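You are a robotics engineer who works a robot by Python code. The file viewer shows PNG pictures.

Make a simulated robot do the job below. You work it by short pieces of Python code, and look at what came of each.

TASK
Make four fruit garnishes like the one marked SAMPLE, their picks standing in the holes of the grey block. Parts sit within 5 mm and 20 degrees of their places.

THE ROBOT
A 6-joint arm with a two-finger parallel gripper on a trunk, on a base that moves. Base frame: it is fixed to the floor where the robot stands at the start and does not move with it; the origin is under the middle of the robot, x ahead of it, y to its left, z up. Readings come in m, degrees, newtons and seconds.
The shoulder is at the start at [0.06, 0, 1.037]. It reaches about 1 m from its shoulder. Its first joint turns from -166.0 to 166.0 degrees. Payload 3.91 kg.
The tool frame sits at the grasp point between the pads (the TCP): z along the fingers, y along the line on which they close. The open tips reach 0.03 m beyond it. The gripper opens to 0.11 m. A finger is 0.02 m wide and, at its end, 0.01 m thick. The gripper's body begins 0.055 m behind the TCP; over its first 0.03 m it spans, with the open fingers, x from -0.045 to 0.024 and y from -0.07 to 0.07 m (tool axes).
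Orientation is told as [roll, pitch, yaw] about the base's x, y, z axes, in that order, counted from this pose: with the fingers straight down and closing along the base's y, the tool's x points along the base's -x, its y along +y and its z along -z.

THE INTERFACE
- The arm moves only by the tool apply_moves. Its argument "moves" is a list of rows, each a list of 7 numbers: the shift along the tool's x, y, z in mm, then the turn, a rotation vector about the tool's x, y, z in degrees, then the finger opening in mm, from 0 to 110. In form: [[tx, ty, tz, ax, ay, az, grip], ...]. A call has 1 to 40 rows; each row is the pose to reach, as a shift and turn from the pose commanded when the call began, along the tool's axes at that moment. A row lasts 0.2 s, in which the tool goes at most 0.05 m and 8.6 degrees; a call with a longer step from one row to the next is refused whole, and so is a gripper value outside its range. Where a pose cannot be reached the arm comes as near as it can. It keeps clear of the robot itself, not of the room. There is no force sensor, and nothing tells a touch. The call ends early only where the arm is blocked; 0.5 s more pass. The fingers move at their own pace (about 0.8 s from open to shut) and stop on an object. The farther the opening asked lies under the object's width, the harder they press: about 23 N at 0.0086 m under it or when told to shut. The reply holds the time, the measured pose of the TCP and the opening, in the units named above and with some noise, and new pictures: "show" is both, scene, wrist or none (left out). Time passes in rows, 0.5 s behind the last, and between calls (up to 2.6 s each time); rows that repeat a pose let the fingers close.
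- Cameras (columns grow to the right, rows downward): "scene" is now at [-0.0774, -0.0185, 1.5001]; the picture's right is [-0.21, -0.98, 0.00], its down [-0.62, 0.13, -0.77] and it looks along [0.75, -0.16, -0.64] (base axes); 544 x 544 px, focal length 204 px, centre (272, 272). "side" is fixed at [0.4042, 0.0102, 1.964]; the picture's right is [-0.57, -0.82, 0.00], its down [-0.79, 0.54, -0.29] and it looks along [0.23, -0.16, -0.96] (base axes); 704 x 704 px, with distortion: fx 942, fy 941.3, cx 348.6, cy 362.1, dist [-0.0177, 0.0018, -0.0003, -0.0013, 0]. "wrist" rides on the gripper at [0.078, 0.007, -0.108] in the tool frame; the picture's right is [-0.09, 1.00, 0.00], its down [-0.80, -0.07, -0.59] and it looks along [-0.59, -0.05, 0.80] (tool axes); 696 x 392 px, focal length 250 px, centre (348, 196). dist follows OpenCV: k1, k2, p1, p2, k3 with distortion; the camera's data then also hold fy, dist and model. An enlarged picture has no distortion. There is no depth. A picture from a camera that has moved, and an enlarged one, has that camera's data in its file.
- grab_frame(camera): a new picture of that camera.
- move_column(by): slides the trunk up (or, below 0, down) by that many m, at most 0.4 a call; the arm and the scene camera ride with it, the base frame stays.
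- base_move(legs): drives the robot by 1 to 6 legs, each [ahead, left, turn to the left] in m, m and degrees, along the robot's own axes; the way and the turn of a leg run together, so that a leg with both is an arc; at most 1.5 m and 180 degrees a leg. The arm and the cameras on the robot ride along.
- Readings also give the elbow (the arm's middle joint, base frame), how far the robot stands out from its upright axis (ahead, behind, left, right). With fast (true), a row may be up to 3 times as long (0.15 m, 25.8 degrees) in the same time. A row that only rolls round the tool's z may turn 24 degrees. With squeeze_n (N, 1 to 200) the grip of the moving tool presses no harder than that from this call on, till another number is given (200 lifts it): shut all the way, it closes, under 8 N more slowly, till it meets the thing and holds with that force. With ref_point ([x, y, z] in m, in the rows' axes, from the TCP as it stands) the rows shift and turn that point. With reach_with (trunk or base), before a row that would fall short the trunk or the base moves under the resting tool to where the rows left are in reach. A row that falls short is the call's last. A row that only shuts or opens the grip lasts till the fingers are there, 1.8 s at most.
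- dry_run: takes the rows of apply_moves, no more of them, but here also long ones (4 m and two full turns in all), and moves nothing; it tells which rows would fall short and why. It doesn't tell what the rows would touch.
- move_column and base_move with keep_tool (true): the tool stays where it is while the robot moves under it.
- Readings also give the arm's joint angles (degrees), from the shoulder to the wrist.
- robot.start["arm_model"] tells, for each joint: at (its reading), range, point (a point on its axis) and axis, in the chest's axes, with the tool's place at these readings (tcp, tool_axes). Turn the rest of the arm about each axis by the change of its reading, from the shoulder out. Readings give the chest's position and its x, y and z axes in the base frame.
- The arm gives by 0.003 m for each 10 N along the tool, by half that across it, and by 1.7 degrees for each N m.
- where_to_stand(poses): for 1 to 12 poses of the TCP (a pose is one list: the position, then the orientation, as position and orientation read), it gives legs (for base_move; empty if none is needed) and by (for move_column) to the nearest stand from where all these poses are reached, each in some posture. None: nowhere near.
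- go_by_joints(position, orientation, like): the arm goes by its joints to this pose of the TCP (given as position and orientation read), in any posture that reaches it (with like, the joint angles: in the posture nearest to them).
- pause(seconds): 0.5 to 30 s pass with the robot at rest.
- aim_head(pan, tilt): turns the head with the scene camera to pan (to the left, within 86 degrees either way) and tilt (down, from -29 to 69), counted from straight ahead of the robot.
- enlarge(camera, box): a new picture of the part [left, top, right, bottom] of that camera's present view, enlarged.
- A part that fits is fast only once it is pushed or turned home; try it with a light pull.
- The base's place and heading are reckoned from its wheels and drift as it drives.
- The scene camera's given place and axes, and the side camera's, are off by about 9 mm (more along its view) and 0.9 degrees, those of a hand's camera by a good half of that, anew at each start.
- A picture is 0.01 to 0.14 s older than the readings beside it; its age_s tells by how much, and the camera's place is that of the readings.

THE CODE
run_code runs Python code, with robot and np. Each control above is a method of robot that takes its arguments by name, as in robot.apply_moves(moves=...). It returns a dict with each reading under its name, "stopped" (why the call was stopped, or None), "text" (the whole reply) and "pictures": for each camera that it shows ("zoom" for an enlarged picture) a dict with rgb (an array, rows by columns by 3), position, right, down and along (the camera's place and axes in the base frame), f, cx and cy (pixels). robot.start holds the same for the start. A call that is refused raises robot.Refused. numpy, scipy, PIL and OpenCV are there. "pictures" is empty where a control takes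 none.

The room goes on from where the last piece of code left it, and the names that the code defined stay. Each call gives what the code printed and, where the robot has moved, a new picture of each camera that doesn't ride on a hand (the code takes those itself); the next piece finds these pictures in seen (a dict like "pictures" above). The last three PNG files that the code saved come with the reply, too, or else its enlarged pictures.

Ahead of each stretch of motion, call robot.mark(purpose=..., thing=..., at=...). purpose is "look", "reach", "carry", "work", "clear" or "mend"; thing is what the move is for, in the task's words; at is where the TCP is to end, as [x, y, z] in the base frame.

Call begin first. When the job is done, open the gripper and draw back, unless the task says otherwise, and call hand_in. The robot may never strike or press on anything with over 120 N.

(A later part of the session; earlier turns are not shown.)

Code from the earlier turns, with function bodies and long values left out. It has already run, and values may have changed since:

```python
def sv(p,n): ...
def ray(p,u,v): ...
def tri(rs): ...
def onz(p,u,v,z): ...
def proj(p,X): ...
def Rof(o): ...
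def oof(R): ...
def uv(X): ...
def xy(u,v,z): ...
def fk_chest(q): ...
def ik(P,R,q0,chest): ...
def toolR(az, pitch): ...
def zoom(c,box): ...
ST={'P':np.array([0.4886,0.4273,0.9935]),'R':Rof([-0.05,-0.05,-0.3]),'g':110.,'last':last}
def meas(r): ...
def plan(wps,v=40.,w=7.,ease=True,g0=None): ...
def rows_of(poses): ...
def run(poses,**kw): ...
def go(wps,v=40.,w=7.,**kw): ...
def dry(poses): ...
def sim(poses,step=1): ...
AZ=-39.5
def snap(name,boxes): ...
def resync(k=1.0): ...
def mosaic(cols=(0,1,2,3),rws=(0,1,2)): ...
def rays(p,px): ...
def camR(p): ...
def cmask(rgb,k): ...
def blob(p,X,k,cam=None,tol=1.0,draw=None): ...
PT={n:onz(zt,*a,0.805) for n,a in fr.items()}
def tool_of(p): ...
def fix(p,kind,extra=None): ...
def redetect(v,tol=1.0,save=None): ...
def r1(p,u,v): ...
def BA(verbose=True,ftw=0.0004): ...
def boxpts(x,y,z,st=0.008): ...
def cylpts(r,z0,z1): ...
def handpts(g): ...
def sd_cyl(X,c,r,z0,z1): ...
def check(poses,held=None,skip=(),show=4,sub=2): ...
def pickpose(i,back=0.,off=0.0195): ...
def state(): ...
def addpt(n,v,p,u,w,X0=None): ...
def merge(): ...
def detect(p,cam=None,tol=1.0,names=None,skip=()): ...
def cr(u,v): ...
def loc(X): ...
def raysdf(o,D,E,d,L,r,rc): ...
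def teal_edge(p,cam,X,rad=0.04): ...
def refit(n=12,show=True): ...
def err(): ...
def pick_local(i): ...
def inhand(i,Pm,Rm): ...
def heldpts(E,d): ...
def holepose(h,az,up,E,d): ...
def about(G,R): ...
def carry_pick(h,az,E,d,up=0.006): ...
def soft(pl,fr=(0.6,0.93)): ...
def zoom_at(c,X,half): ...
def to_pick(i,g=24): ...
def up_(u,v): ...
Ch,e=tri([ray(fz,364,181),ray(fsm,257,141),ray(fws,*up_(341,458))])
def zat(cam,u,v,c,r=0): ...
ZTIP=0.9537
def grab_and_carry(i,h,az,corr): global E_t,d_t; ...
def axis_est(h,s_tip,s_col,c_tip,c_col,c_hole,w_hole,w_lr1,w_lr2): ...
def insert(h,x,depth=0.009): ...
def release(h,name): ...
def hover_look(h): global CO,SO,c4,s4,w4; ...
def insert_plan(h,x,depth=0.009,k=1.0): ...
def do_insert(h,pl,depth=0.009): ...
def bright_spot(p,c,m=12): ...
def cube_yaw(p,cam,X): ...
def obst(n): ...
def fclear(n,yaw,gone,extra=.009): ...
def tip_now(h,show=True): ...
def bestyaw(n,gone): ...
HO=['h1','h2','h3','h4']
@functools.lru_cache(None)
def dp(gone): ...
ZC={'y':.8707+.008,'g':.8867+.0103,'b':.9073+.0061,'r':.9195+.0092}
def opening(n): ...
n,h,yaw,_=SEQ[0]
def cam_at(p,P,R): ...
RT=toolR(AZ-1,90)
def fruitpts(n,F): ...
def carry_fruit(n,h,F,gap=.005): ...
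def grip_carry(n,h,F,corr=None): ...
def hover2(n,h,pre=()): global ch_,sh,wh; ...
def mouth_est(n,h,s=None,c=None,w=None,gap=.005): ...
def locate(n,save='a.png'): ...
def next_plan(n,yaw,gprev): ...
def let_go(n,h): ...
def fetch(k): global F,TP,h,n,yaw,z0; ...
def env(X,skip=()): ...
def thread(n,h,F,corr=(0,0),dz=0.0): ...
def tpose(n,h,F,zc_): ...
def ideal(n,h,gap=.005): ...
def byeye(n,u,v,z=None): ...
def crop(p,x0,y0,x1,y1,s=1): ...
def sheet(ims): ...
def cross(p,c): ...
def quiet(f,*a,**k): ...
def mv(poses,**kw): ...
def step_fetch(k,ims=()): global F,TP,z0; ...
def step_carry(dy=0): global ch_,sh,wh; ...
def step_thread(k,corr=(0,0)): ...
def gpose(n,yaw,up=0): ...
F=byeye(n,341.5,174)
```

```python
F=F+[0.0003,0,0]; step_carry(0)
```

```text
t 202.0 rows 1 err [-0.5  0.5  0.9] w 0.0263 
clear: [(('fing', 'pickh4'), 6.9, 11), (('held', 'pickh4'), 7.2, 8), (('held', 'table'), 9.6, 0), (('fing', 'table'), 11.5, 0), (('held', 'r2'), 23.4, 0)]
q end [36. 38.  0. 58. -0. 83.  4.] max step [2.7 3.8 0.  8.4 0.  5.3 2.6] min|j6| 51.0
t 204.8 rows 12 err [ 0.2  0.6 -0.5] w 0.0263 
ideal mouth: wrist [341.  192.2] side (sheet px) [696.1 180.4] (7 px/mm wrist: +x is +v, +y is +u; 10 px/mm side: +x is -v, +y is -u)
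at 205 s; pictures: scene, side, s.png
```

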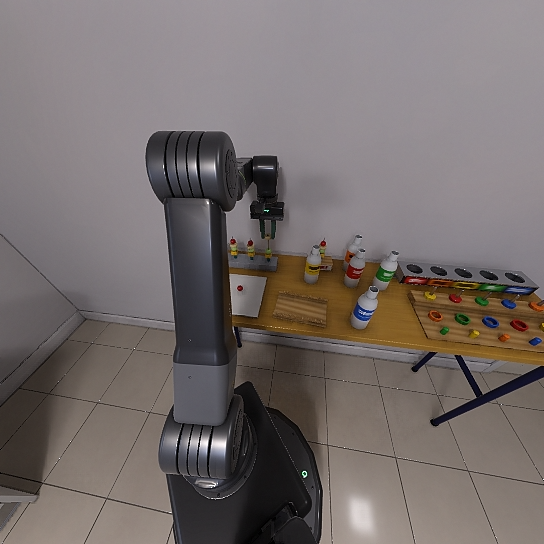

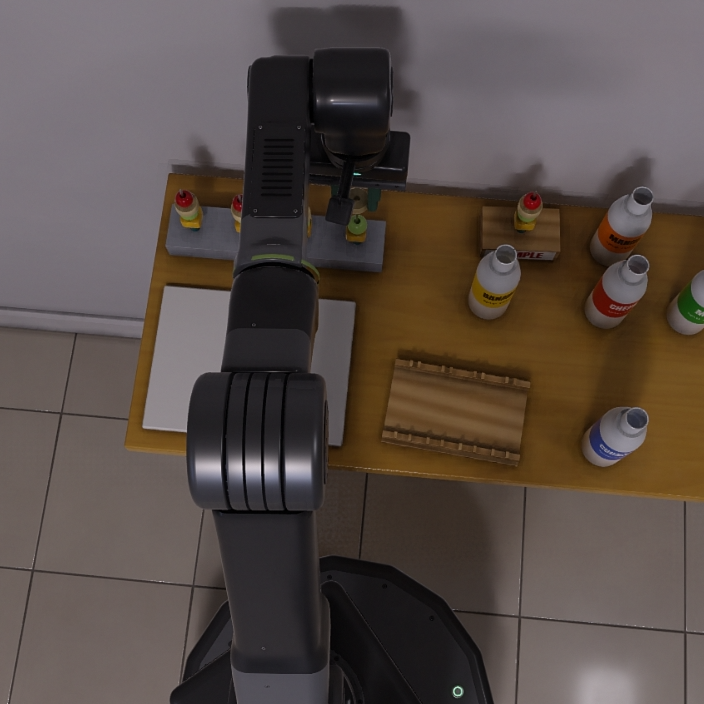

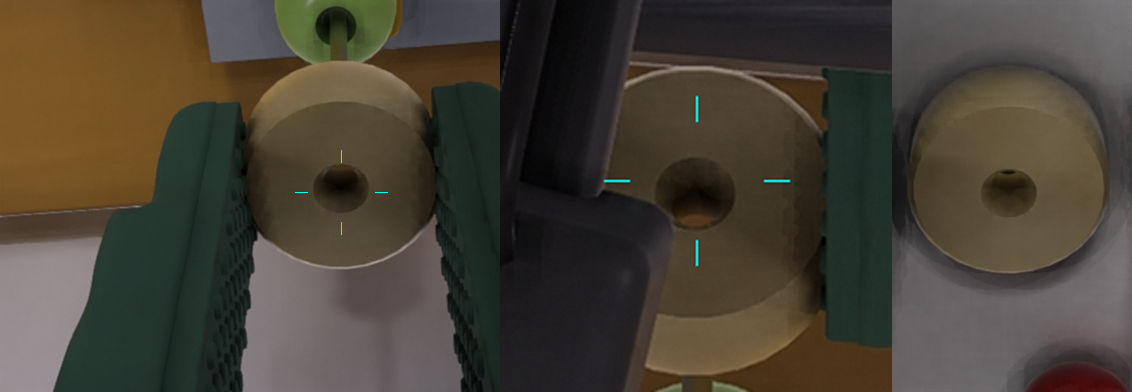

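```python
step_thread(15,(0.8,0))
```

```text
t 206.6 rows 8 err [0.6 0.1 0.8] w 0.0263 
match, slip px [(0.67, -1, 2), (0.81, 4, 4)]
t 207.4 rows 1 err [ 1.1 -0.2 -1.1] w 0.0392 
('r2', 'h4', 0.0, 99) 10
clear: [(('fing', 'pickh4'), 4.4, 0), (('fing', 'table'), 7.8, 9), (('fing', 'pickh3'), 24.9, 0), (('body', 'pickh3'), 41.9, 0), (('body', 'pickh4'), 41.9, 0), (('body', 'wall'), 53.3, 0)]
q end [24. 29.  0. 97. -0. 54. 16.] max step [3.8 3.6 0.  7.4 0.3 4.1 3.5] min|j6| 54.0
t 209.7 rows 10 err [ 0.4  0.9 -0.3] w 0.0303 
seen ['r2'] pose err tool [ 0.56  0.99  0.31 -0.03  0.02 -0.  ] | fruit in tool mm [-0.57 -0.71 24.69]
 direct [-0.64 -0.78 24.69] size 20.3
h4 tip rel hole [-0.04  0.11] px [350.3 351.4]
centred mouth at [342.  204.7]
at 210 s; pictures: scene, side, s.png
```

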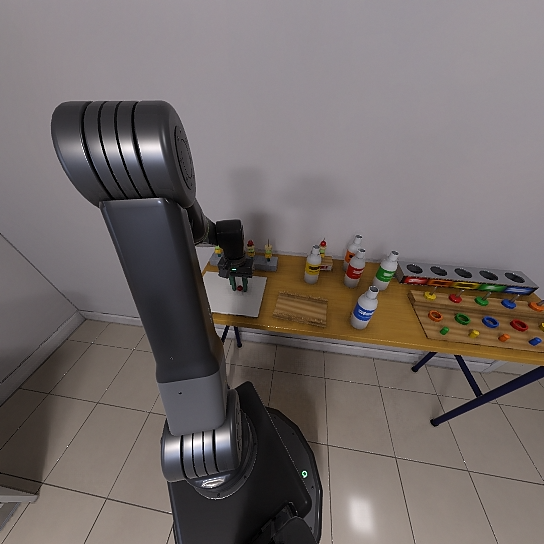

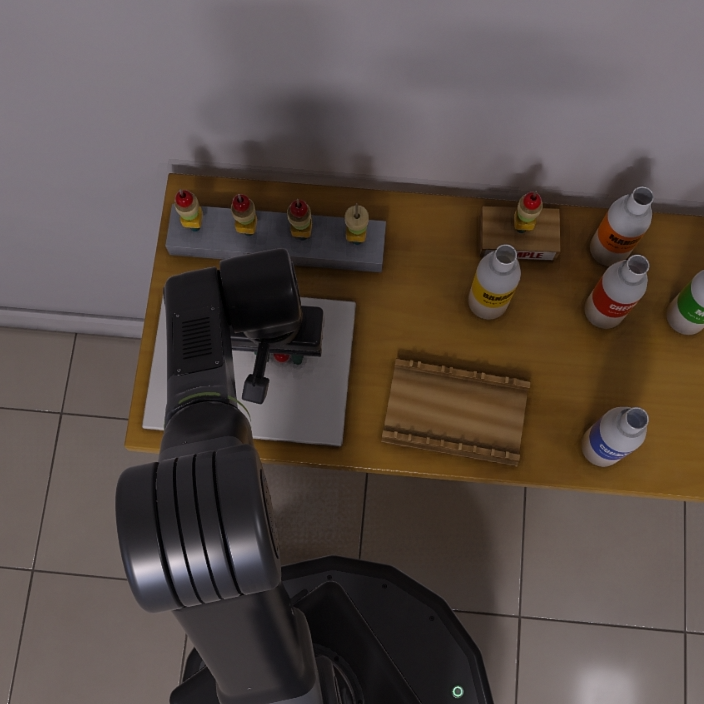

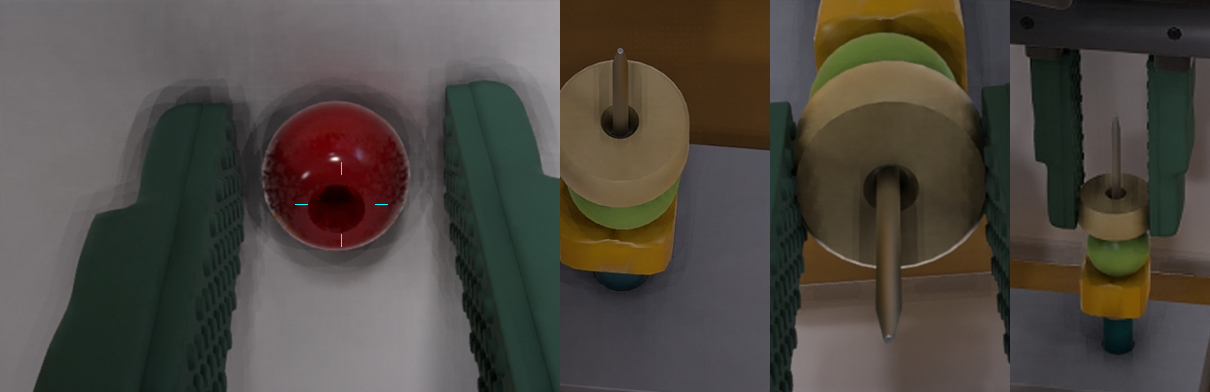

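```python
F=byeye(n,336,175.5)+[0.0004,0,0]; BIAS=xy(0.0003,0.0001,0); step_carry(-0.55)
```

```text
by eye [-0.38 -0.78 24.69]
t 210.9 rows 2 err [ 0.3  0.1 -0.8] w 0.0205 
clear: [(('held', 'pickh4'), 6.3, 8), (('fing', 'pickh4'), 8.8, 10), (('held', 'table'), 9.6, 0), (('fing', 'table'), 13.5, 0), (('fing', 'pickh3'), 47.1, 6)]
q end [36. 38.  0. 58. -0. 84.  4.] max step [2.8 3.2 0.  8.1 0.1 6.  2.6] min|j6| 54.0
t 213.3 rows 11 err [0.1 1.  0.2] w 0.0205 
ideal mouth: wrist [341.1 204. ] side (sheet px) [696.1 181.9] (7 px/mm wrist: +x is +v, +y is +u; 10 px/mm side: +x is -v, +y is -u)
at 213 s; pictures: scene, side, s.png
```

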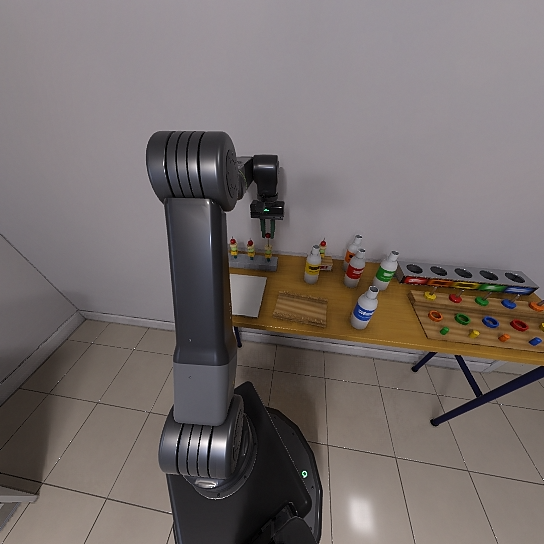

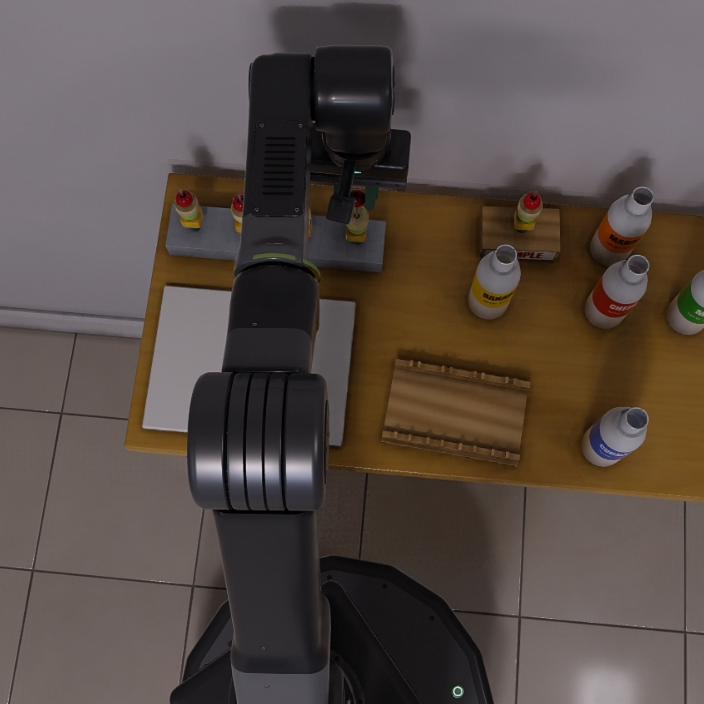

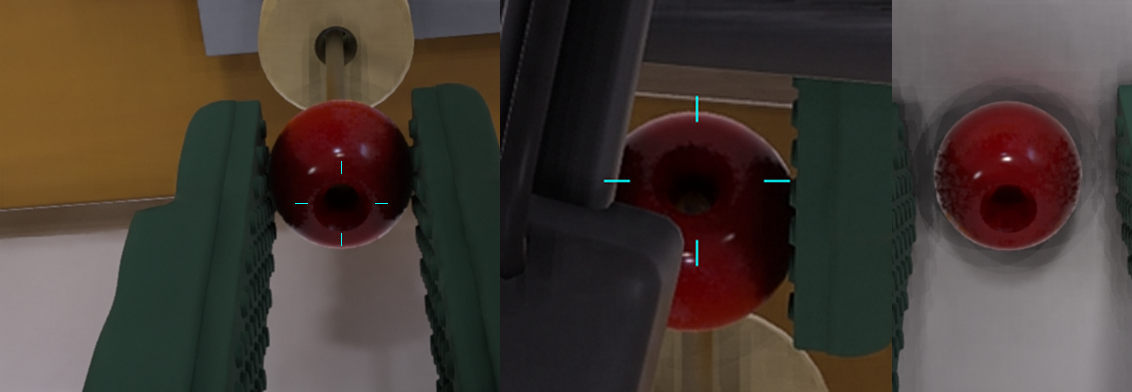

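```python
step_thread(16,(-0.3,-0.2))
```

```text
t 214.9 rows 7 err [0.5 0.5 0.1] w 0.0205 
match, slip px [(0.91, 1, 0), (0.96, 0, 0)]
stopped before letting go True
at 215 s; pictures: scene, side, s.png
```

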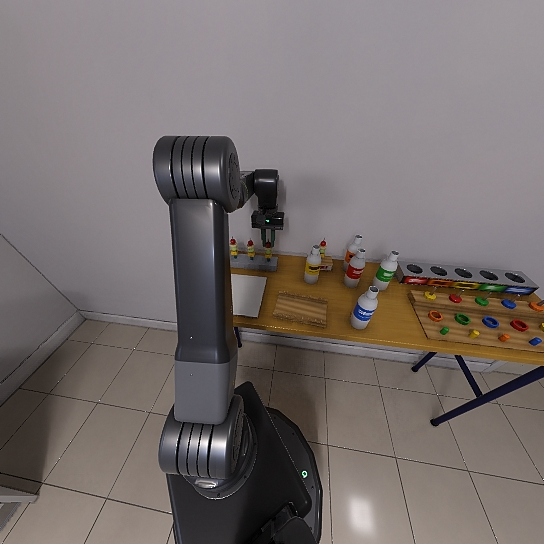

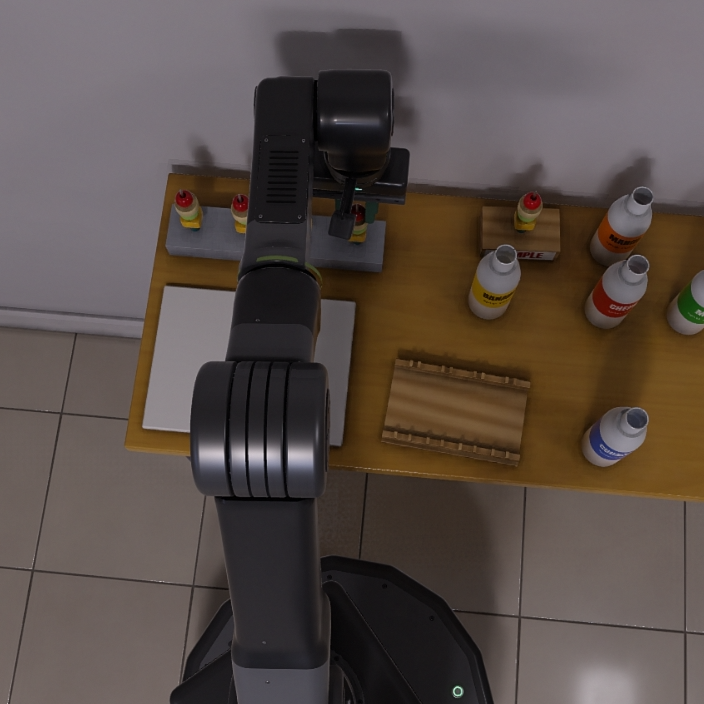

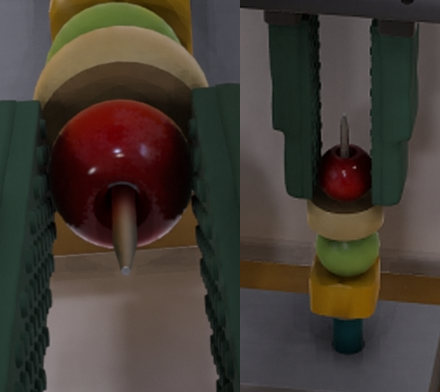

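```python
let_go(n,h); u0=uv(ST['P'])
end=xy(0.52,0.49,0.96)
pl=plan([(xy(u0[0]-.04,u0[1],u0[2]+.006),RT,30,26),(end,toolR(AZ+12,90),80)],v=42); check(pl,show=3)
robot.mark(purpose='clear',thing='garnishes',at=list(end))
r=mv(pl)
fa=zoom('side',[160,160,400,290]); fb=zoom('scene',[205,222,285,282]); fc=zoom('scene',[295,228,355,288])
sv(fa,'a.png'); sheet([fb['rgb'],fc['rgb']])
def cherry_tip(c0):
    zs_=zoom_at('side',c0,60); zc_=zoom_at('scene',c0,22); qs,qc=fix(zs_,'side'),fix(zc_,'scene')
    a=blob(zs_,c0,'r',qs,0.5); b=blob(zc_,c0,'r',qc,0.5)
    X,e=tri([(qs['position'],camR(qs)@a[0]),(qc['position'],camR(qc)@b[0])])
    t=bright_spot(zs_,proj(qs,np.r_[c0[:2],ZTIP]),14); return X,onz(qs,*t,ZTIP)
for h_ in HO:
    X,T=cherry_tip(np.r_[PT[h_][:2],ZC['r']]); print(h_,'cherry centre off axis',(uv(X-PT[h_])*1000)[:2].round(1),'z',round(X[2],4),'tip off axis',(uv(T-PT[h_])*1000)[:2].round(1))
X,T=cherry_tip(Ch); print('sample cherry',uv(X),'was',uv(Ch))
```

```text
t 215.7 rows 1 err [ 0.1  0.7 -0.1] w 0.0305 
clear: [(('fing', 'pickh4'), 4.3, 0), (('fing', 'pickh3'), 30.5, 0), (('body', 'wall'), 52.9, 0)]
q end [  1.  11.   0. 102.  -0.  68.  26.] max step [7.3 3.  0.  4.3 0.1 1.5 5.9] min|j6| 68.0
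t 219.2 rows 12 err [ 0.3  0.8 -0.1] w 0.0807 
h1 cherry centre off axis [0.4 0. ] z 0.9293 tip off axis [-0.   0.3]
h2 cherry centre off axis [1.  0.7] z 0.929 tip off axis [0.  0.3]
h3 cherry centre off axis [0.1 0.7] z 0.9295 tip off axis [-0.1  0.4]
h4 cherry centre off axis [1.4 0.3] z 0.929 tip off axis [-0.   0.1]
sample cherry [0.8228 0.0876 0.929 ] was [0.8221 0.0878 0.9296]
at 219 s; pictures: scene, side, a.png, s.png
```

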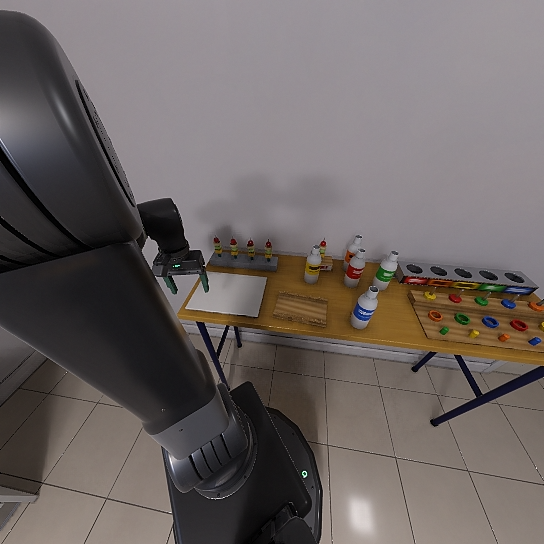

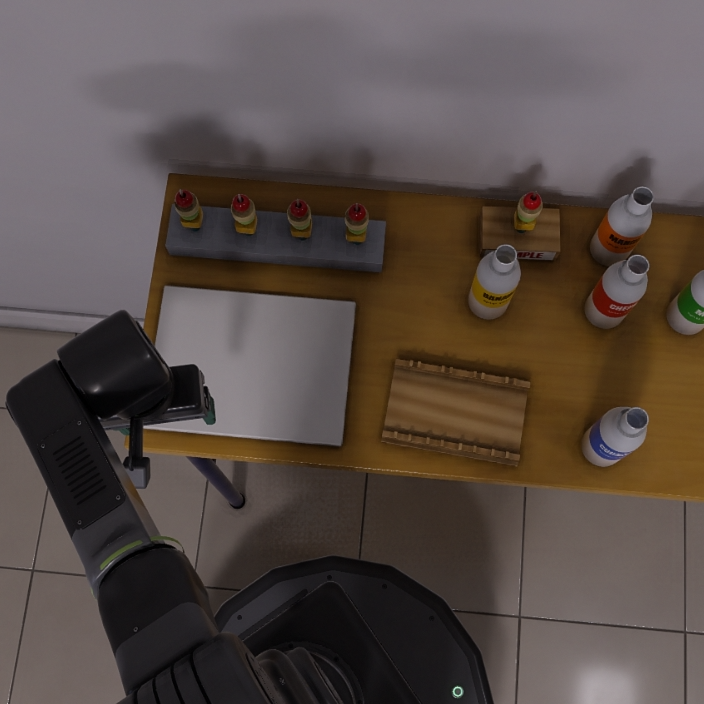

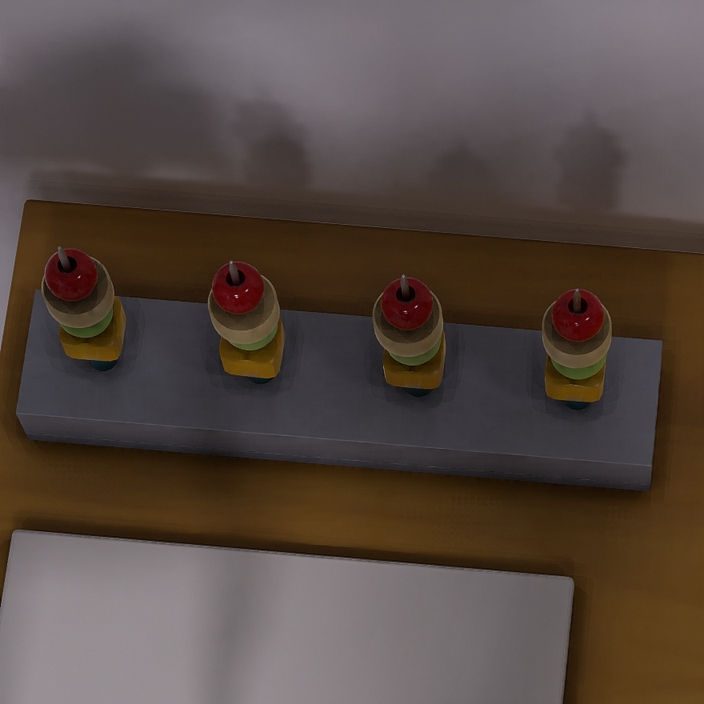

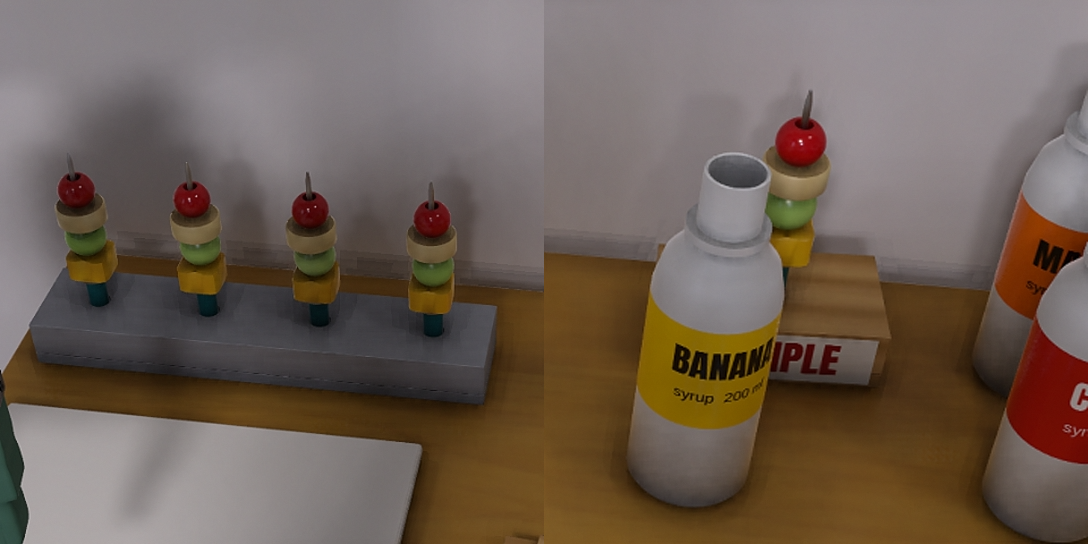

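Request:
hand_in()

```text
Handed in.
```

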